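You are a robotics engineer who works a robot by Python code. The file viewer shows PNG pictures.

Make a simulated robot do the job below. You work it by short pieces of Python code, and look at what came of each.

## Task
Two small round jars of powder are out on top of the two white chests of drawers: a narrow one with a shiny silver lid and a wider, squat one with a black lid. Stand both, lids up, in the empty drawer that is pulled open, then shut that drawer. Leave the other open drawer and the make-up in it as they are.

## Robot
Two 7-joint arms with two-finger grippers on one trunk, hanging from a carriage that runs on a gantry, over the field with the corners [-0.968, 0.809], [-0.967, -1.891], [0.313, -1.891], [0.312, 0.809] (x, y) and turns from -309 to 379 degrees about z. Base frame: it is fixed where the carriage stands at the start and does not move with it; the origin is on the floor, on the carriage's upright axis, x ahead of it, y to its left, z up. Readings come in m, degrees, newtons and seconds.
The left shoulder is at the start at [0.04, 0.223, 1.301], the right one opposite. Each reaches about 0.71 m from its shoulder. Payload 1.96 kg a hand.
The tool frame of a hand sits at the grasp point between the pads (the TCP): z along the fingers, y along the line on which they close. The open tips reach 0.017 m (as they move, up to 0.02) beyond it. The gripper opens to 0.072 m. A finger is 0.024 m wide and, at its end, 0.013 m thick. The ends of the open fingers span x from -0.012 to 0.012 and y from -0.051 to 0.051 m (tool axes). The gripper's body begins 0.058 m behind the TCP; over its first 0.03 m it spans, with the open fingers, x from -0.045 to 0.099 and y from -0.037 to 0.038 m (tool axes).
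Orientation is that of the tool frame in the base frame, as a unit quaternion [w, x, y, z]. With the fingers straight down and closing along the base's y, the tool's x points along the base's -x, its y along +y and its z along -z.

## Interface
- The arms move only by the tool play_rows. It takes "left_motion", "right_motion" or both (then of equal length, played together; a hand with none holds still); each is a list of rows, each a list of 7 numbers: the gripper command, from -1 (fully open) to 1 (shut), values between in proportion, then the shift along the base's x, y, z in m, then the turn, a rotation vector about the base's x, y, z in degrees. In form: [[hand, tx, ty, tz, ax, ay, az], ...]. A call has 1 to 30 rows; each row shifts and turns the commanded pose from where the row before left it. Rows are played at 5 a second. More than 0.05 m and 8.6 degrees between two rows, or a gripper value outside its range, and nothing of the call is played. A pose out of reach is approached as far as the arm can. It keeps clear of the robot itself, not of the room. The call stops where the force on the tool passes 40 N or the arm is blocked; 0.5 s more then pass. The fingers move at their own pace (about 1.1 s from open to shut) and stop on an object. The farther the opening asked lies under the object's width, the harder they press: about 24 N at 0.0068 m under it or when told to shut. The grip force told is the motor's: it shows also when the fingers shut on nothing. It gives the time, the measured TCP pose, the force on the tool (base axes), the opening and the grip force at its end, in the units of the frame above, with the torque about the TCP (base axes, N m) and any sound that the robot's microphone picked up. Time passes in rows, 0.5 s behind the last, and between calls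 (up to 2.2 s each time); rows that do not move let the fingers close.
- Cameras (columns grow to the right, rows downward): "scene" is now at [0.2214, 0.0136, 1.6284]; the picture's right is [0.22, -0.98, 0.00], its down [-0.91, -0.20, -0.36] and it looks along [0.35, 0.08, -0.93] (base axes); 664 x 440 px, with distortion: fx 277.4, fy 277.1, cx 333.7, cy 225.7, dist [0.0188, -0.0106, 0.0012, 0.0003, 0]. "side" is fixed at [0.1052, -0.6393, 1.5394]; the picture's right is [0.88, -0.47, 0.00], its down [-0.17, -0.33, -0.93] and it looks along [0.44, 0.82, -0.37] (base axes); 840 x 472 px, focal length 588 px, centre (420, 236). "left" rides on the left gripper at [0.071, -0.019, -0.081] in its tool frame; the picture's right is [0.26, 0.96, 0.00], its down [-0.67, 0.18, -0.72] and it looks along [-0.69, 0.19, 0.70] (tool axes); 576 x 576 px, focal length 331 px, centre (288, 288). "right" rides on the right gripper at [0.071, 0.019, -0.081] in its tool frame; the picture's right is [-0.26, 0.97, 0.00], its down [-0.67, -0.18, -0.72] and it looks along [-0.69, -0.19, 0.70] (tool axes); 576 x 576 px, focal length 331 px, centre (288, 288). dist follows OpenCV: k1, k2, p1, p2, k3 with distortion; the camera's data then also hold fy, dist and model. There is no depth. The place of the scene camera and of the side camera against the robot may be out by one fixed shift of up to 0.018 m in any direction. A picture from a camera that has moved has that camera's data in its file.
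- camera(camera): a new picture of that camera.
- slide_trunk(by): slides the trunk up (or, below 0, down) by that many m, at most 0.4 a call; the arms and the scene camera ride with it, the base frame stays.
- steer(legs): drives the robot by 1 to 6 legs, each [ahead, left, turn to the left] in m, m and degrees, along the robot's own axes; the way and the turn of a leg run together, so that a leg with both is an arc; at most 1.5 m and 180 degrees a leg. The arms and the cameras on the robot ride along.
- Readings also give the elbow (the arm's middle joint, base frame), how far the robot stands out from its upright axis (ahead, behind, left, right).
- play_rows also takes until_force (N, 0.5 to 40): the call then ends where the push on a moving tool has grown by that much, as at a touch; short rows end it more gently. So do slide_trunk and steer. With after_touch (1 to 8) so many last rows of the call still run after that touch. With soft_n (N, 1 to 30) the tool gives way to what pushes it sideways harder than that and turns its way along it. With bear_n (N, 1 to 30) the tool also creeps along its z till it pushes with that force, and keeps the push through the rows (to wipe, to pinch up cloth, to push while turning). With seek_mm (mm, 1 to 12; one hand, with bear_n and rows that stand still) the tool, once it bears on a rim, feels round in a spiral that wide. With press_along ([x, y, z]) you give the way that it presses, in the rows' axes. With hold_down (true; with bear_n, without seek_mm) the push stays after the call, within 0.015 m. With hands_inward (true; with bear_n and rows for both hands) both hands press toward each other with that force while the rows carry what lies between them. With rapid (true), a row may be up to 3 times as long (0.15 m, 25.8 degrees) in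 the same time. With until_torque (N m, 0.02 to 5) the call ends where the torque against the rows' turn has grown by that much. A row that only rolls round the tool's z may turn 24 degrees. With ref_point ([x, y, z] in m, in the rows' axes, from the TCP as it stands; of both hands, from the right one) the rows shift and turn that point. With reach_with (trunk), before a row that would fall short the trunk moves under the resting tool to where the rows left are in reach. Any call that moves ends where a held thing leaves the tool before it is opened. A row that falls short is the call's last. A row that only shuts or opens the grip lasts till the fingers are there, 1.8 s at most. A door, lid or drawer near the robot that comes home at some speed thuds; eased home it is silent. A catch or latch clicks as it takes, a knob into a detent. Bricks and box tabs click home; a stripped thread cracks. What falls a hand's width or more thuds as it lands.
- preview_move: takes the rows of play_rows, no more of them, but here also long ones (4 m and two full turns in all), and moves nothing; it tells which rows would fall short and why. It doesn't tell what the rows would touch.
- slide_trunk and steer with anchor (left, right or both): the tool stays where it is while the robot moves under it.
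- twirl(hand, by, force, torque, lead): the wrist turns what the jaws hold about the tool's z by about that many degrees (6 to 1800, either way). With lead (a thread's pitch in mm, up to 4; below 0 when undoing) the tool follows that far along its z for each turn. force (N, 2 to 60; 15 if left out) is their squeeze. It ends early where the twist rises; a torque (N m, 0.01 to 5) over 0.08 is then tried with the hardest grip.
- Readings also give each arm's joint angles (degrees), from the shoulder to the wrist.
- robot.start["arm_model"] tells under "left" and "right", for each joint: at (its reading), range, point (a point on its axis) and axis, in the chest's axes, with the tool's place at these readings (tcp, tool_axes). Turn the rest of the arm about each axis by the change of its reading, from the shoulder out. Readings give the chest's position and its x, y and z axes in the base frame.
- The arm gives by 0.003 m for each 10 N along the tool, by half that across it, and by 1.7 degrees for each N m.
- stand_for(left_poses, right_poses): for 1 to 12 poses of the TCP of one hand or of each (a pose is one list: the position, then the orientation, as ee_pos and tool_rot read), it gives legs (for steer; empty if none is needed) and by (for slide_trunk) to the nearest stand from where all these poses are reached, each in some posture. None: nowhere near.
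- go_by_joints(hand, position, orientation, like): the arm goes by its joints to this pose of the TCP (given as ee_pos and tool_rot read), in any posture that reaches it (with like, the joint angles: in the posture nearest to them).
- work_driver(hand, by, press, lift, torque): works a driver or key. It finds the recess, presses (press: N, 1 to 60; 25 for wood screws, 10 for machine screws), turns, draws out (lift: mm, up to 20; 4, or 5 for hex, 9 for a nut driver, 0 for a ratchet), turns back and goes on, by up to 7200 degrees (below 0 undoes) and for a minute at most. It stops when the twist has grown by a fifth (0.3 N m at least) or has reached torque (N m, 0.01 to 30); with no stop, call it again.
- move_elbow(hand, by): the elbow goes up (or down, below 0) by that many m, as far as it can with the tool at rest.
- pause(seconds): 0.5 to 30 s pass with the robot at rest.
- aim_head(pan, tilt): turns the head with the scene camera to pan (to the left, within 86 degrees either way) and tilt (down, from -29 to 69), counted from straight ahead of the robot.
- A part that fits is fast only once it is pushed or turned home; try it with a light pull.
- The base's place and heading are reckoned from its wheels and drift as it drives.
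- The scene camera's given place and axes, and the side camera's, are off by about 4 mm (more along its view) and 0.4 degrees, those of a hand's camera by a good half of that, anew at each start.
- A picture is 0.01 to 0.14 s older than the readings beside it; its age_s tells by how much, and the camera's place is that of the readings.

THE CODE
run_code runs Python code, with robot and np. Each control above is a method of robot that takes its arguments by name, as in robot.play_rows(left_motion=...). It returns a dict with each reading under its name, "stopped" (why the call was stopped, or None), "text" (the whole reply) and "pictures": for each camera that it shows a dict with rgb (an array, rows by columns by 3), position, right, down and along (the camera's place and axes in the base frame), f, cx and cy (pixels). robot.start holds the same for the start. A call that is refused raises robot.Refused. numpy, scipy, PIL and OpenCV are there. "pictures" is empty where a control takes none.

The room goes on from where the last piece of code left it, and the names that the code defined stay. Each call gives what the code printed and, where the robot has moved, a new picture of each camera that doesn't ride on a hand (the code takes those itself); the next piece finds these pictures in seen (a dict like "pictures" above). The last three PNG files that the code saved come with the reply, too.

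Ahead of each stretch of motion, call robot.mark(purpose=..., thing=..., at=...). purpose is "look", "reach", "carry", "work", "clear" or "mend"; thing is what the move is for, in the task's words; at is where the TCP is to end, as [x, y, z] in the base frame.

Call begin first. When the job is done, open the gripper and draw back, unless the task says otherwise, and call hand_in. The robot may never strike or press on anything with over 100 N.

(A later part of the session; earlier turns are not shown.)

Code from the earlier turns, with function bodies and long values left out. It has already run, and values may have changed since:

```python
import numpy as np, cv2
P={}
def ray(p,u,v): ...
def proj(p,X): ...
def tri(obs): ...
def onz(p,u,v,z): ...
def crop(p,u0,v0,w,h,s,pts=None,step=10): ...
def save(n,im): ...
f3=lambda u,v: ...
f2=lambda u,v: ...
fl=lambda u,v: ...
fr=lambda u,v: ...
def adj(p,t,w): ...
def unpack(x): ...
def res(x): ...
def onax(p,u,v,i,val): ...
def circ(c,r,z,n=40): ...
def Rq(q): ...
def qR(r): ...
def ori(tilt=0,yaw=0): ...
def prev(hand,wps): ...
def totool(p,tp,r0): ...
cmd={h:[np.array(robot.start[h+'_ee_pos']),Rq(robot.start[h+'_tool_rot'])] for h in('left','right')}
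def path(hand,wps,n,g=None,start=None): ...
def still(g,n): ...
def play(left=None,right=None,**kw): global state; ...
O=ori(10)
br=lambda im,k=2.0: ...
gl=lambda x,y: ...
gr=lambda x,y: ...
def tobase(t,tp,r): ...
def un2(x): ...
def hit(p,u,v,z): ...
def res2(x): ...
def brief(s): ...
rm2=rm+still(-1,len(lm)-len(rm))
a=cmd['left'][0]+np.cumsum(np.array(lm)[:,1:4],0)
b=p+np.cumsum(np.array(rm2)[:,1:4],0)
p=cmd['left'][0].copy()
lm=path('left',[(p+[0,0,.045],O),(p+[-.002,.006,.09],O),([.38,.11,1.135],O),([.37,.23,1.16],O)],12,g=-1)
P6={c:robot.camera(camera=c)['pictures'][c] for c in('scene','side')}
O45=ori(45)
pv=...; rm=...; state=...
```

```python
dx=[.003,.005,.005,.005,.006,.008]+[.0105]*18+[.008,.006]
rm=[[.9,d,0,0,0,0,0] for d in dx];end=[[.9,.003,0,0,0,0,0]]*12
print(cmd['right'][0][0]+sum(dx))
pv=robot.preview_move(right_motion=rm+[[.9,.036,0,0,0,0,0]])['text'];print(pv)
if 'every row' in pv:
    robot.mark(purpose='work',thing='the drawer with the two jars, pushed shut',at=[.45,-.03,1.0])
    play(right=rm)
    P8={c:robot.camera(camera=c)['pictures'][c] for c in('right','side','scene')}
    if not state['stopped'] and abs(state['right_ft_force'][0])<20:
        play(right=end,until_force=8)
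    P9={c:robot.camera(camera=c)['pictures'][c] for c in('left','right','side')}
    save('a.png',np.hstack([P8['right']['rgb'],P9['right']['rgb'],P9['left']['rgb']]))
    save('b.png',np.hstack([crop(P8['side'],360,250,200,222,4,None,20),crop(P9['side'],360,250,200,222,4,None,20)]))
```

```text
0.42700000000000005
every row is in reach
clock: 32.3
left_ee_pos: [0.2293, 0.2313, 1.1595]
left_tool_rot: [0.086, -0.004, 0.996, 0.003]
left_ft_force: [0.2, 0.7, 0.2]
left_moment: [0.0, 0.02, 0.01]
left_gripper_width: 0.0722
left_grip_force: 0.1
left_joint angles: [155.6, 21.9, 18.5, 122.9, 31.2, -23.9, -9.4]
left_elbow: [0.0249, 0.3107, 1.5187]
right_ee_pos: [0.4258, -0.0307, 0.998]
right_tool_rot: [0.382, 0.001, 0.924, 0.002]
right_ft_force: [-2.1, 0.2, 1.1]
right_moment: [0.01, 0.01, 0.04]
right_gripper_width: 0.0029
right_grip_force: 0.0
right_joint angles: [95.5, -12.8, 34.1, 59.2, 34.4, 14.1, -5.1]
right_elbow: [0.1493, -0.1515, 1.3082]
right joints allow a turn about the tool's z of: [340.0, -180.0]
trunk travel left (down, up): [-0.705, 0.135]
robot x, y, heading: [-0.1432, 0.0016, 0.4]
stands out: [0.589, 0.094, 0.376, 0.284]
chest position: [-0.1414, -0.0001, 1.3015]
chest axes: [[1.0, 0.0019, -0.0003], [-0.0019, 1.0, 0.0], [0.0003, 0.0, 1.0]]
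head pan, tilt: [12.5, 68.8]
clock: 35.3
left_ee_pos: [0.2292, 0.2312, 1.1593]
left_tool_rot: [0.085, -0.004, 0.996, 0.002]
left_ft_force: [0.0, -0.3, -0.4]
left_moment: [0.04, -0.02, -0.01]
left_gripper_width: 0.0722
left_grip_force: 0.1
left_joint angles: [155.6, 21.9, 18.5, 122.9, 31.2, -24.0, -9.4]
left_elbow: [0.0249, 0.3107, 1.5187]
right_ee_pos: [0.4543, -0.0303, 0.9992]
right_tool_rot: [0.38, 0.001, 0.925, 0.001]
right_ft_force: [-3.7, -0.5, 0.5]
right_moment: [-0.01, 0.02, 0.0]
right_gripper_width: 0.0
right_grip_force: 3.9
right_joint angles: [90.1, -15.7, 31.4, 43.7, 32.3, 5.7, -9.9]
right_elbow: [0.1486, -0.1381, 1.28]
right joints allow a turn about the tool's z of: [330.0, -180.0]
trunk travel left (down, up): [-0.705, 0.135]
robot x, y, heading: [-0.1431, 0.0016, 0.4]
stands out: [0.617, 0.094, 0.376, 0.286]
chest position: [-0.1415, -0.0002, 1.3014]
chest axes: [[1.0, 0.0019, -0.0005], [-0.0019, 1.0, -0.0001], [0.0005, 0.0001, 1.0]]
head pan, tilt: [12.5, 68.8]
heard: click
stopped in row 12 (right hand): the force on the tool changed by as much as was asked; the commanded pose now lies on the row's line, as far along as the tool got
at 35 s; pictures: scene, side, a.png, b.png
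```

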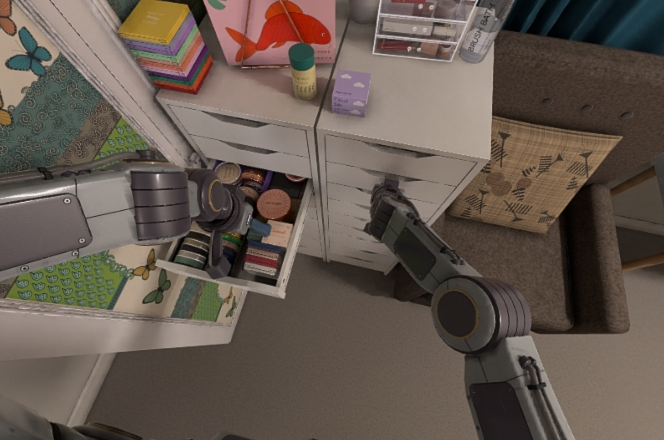

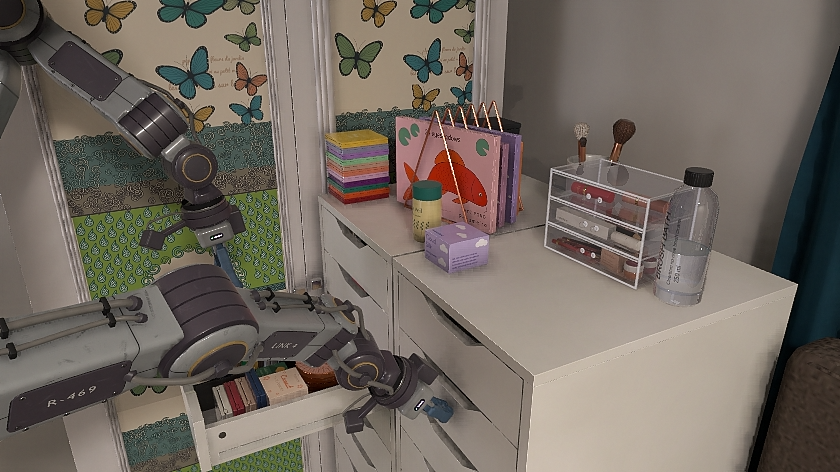

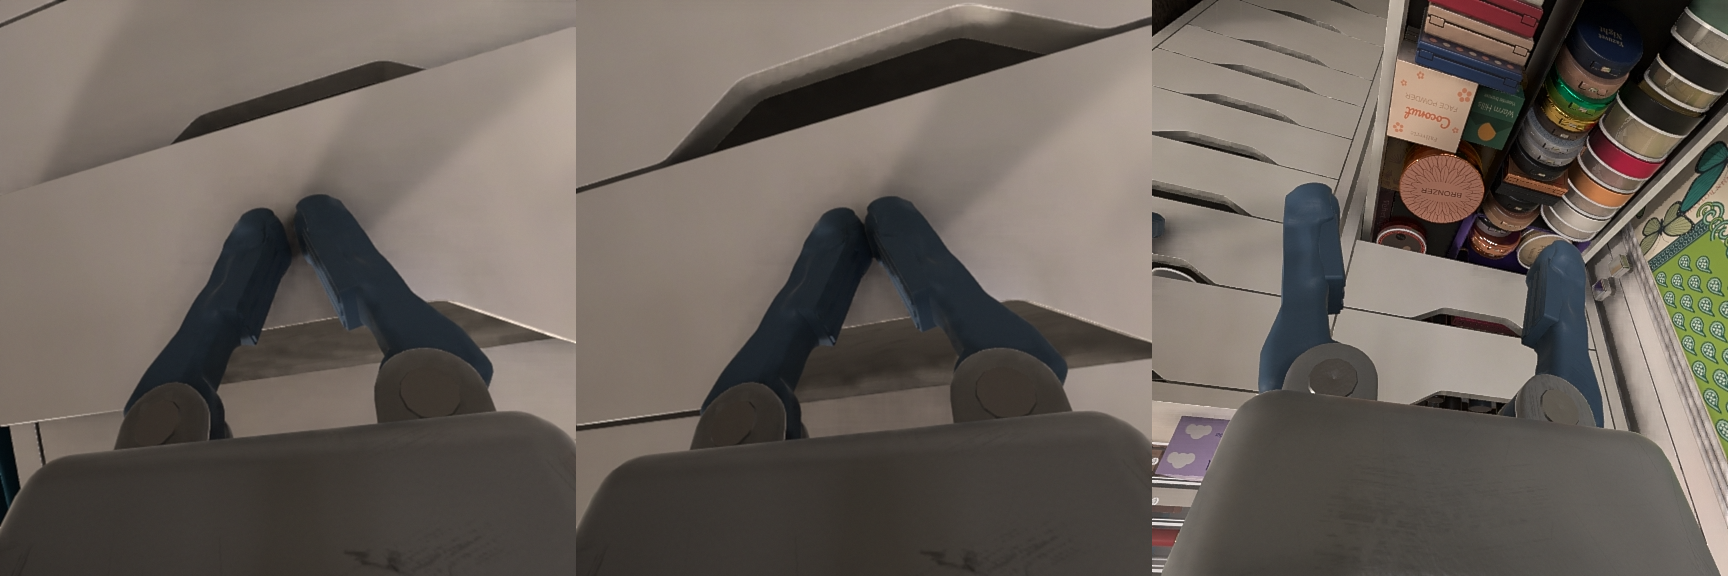

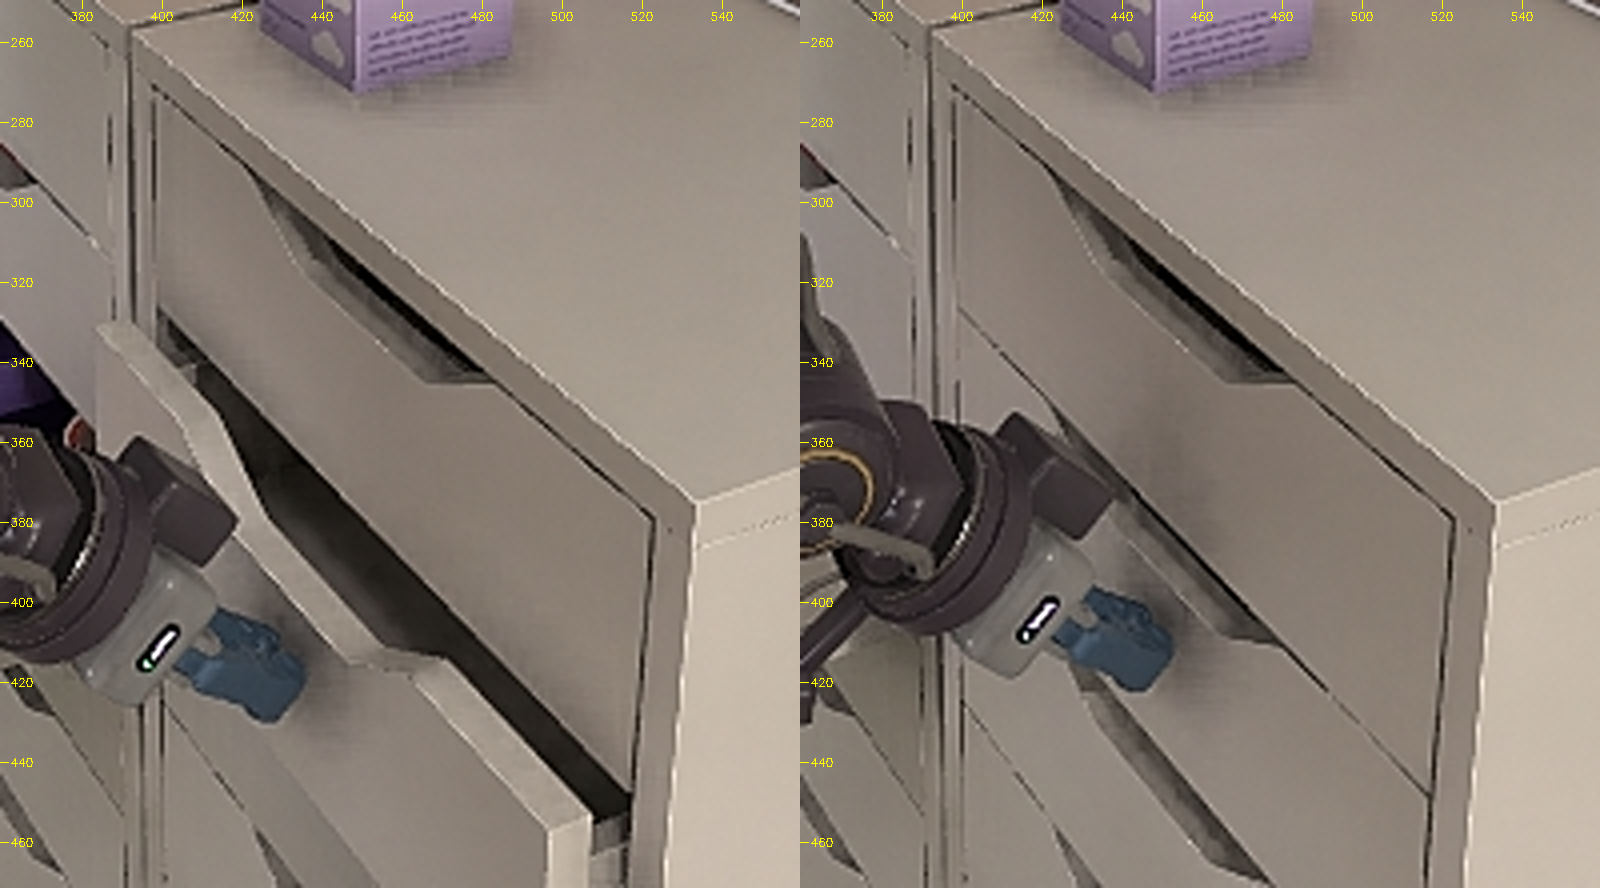

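```python
rm=path('right',[([.41,-.035,1.012],O45),([.28,-.14,1.09],ori(32))],10,g=[.9,.9]+[-1]*8)
pv=robot.preview_move(right_motion=rm)['text'];print(pv)
if 'every row' in pv:
    robot.mark(purpose='clear',thing='the shut drawer',at=[.28,-.14,1.09])
    play(right=rm)
PA={c:robot.camera(camera=c)['pictures'][c] for c in('left','right','side')}
save('a.png',np.hstack([PA['left']['rgb'],PA['right']['rgb'],br(crop(PA['left'],0,235,96,96,6),1.8)]))
save('b.png',np.vstack([P['side']['rgb'],PA['side']['rgb']]))
```

```text
every row is in reach
clock: 37.8
left_ee_pos: [0.2296, 0.2313, 1.1595]
left_tool_rot: [0.086, -0.004, 0.996, 0.002]
left_ft_force: [0.4, 0.2, -0.4]
left_moment: [0.02, -0.02, 0.06]
left_gripper_width: 0.0722
left_grip_force: 0.1
left_joint angles: [155.5, 21.9, 18.4, 122.9, 31.2, -23.9, -9.4]
left_elbow: [0.0249, 0.3107, 1.5187]
right_ee_pos: [0.2816, -0.141, 1.0898]
right_tool_rot: [0.279, 0.001, 0.96, 0.002]
right_ft_force: [0.5, -1.2, -0.1]
right_moment: [-0.01, -0.02, 0.02]
right_gripper_width: 0.072
right_grip_force: 0.1
right_joint angles: [128.4, 16.0, 39.5, 120.2, 43.1, 16.8, 4.4]
right_elbow: [0.1129, -0.2769, 1.4459]
right joints allow a turn about the tool's z of: [180.0, -190.0]
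trunk travel left (down, up): [-0.705, 0.135]
robot x, y, heading: [-0.1432, 0.0016, 0.4]
stands out: [0.443, 0.094, 0.376, 0.343]
chest position: [-0.1412, -0.0001, 1.3019]
chest axes: [[1.0, 0.0019, 0.0], [-0.0019, 1.0, 0.0], [0.0, 0.0, 1.0]]
head pan, tilt: [12.5, 68.8]
at 38 s; pictures: scene, side, a.png, b.png
```

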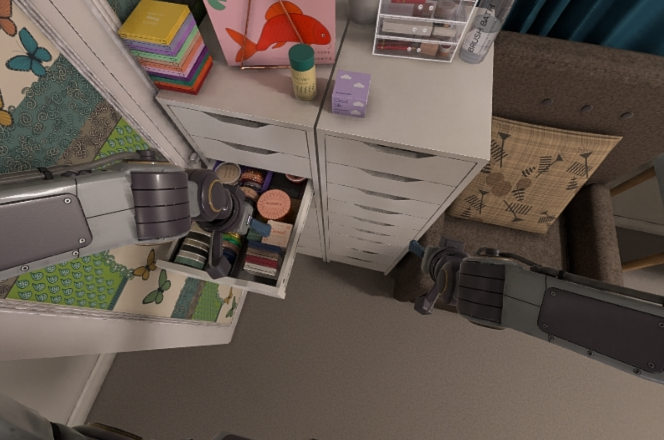

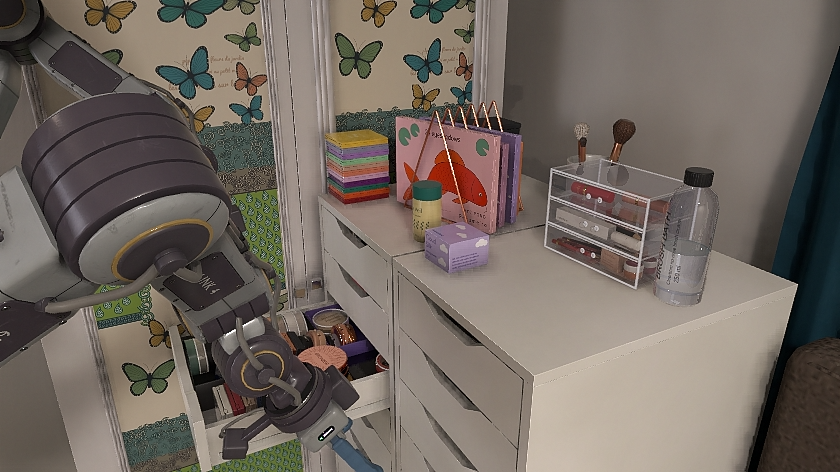

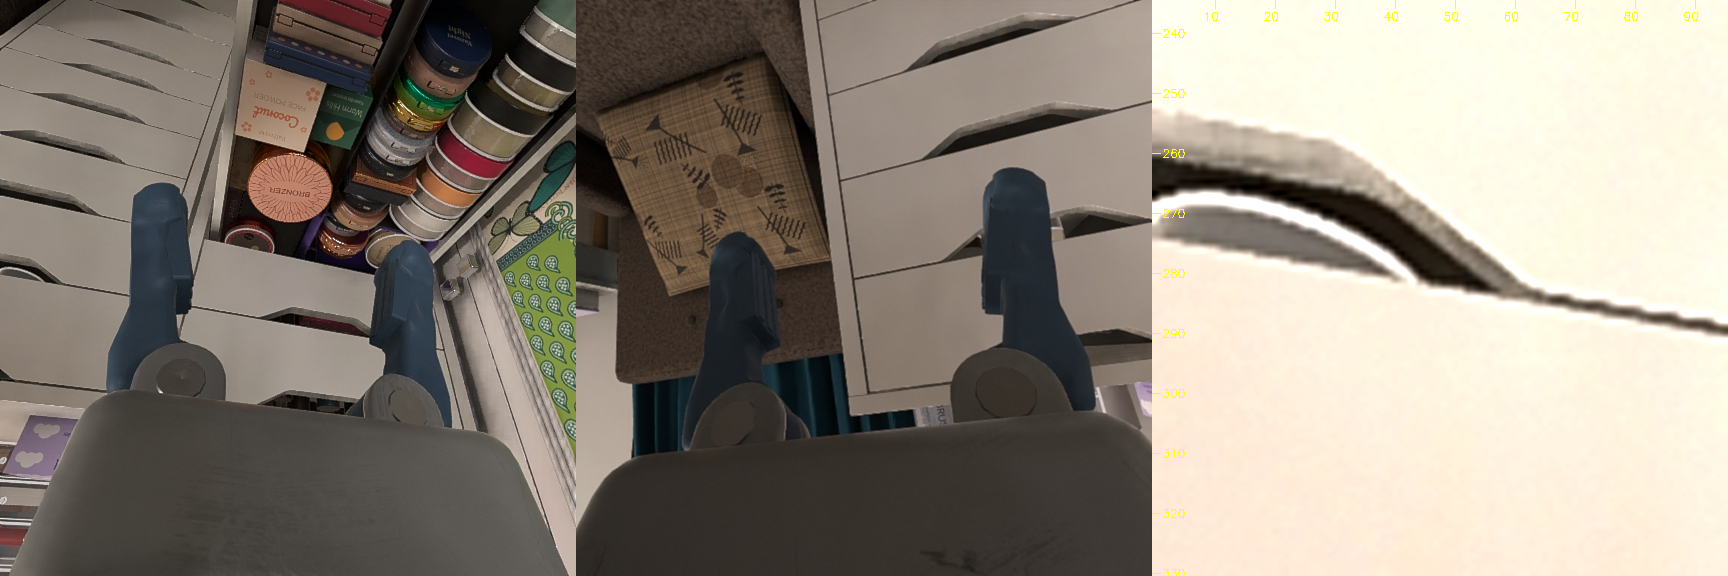

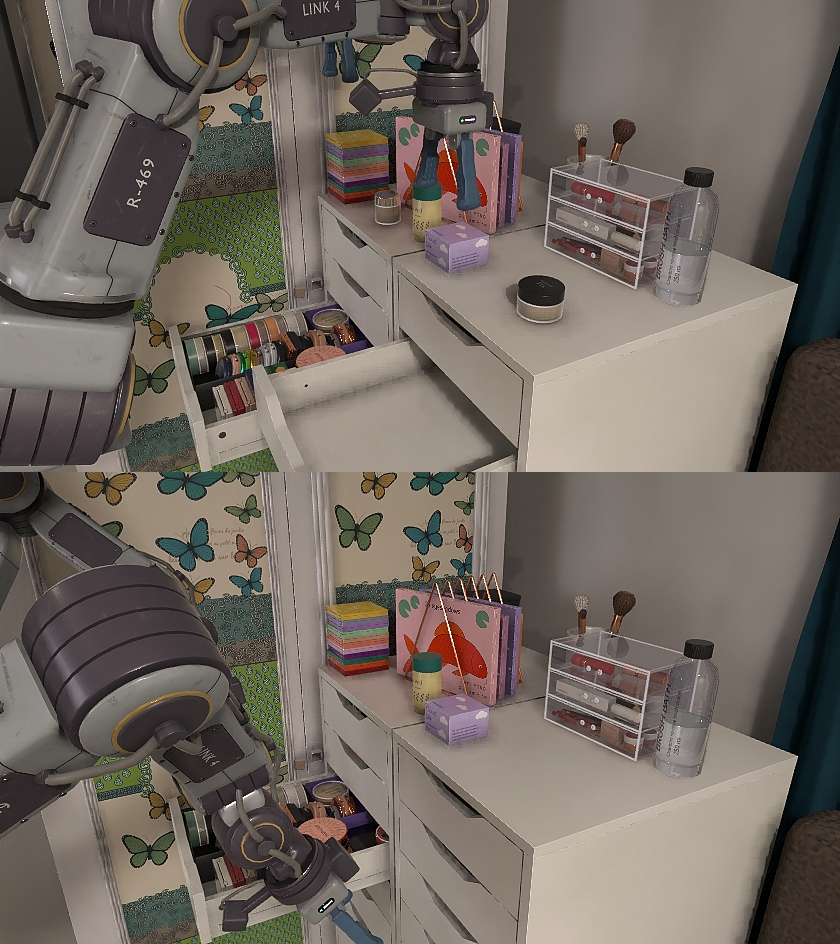

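```python
pts=np.vstack([circ([.631,-.072],.0296,z,30) for z in(.956,.996)]+[circ([.632,.030],.0233,z,24) for z in(.957,1.009)])
save('a.png',np.hstack([br(crop(PA['left'],0,235,100,100,7,pts),1.4),br(crop(PA['right'],390,180,140,100,7,pts),1.6)]))
```

```text
at 38 s; pictures: a.png
```

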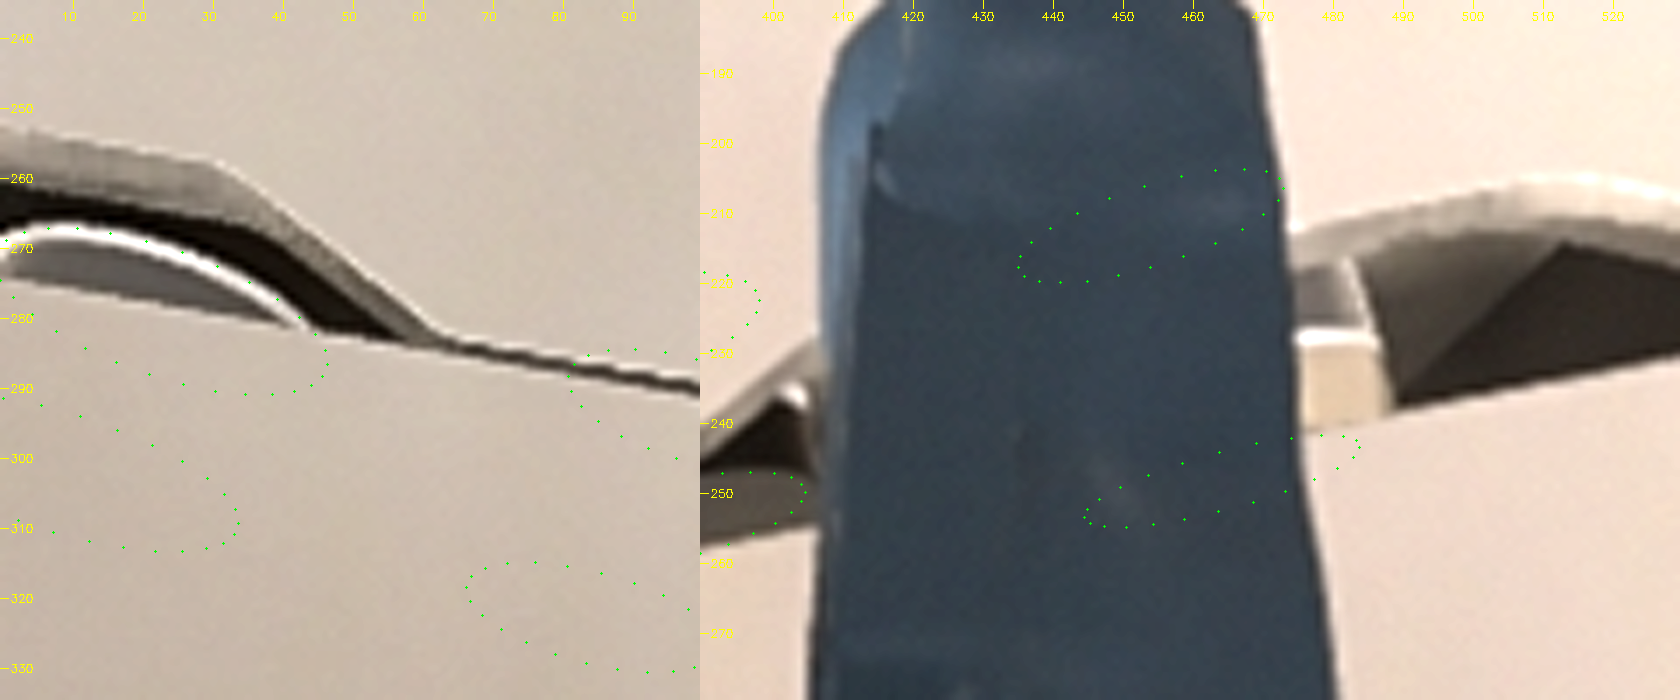

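Request:
hand_in()

```text
Handed in.
```

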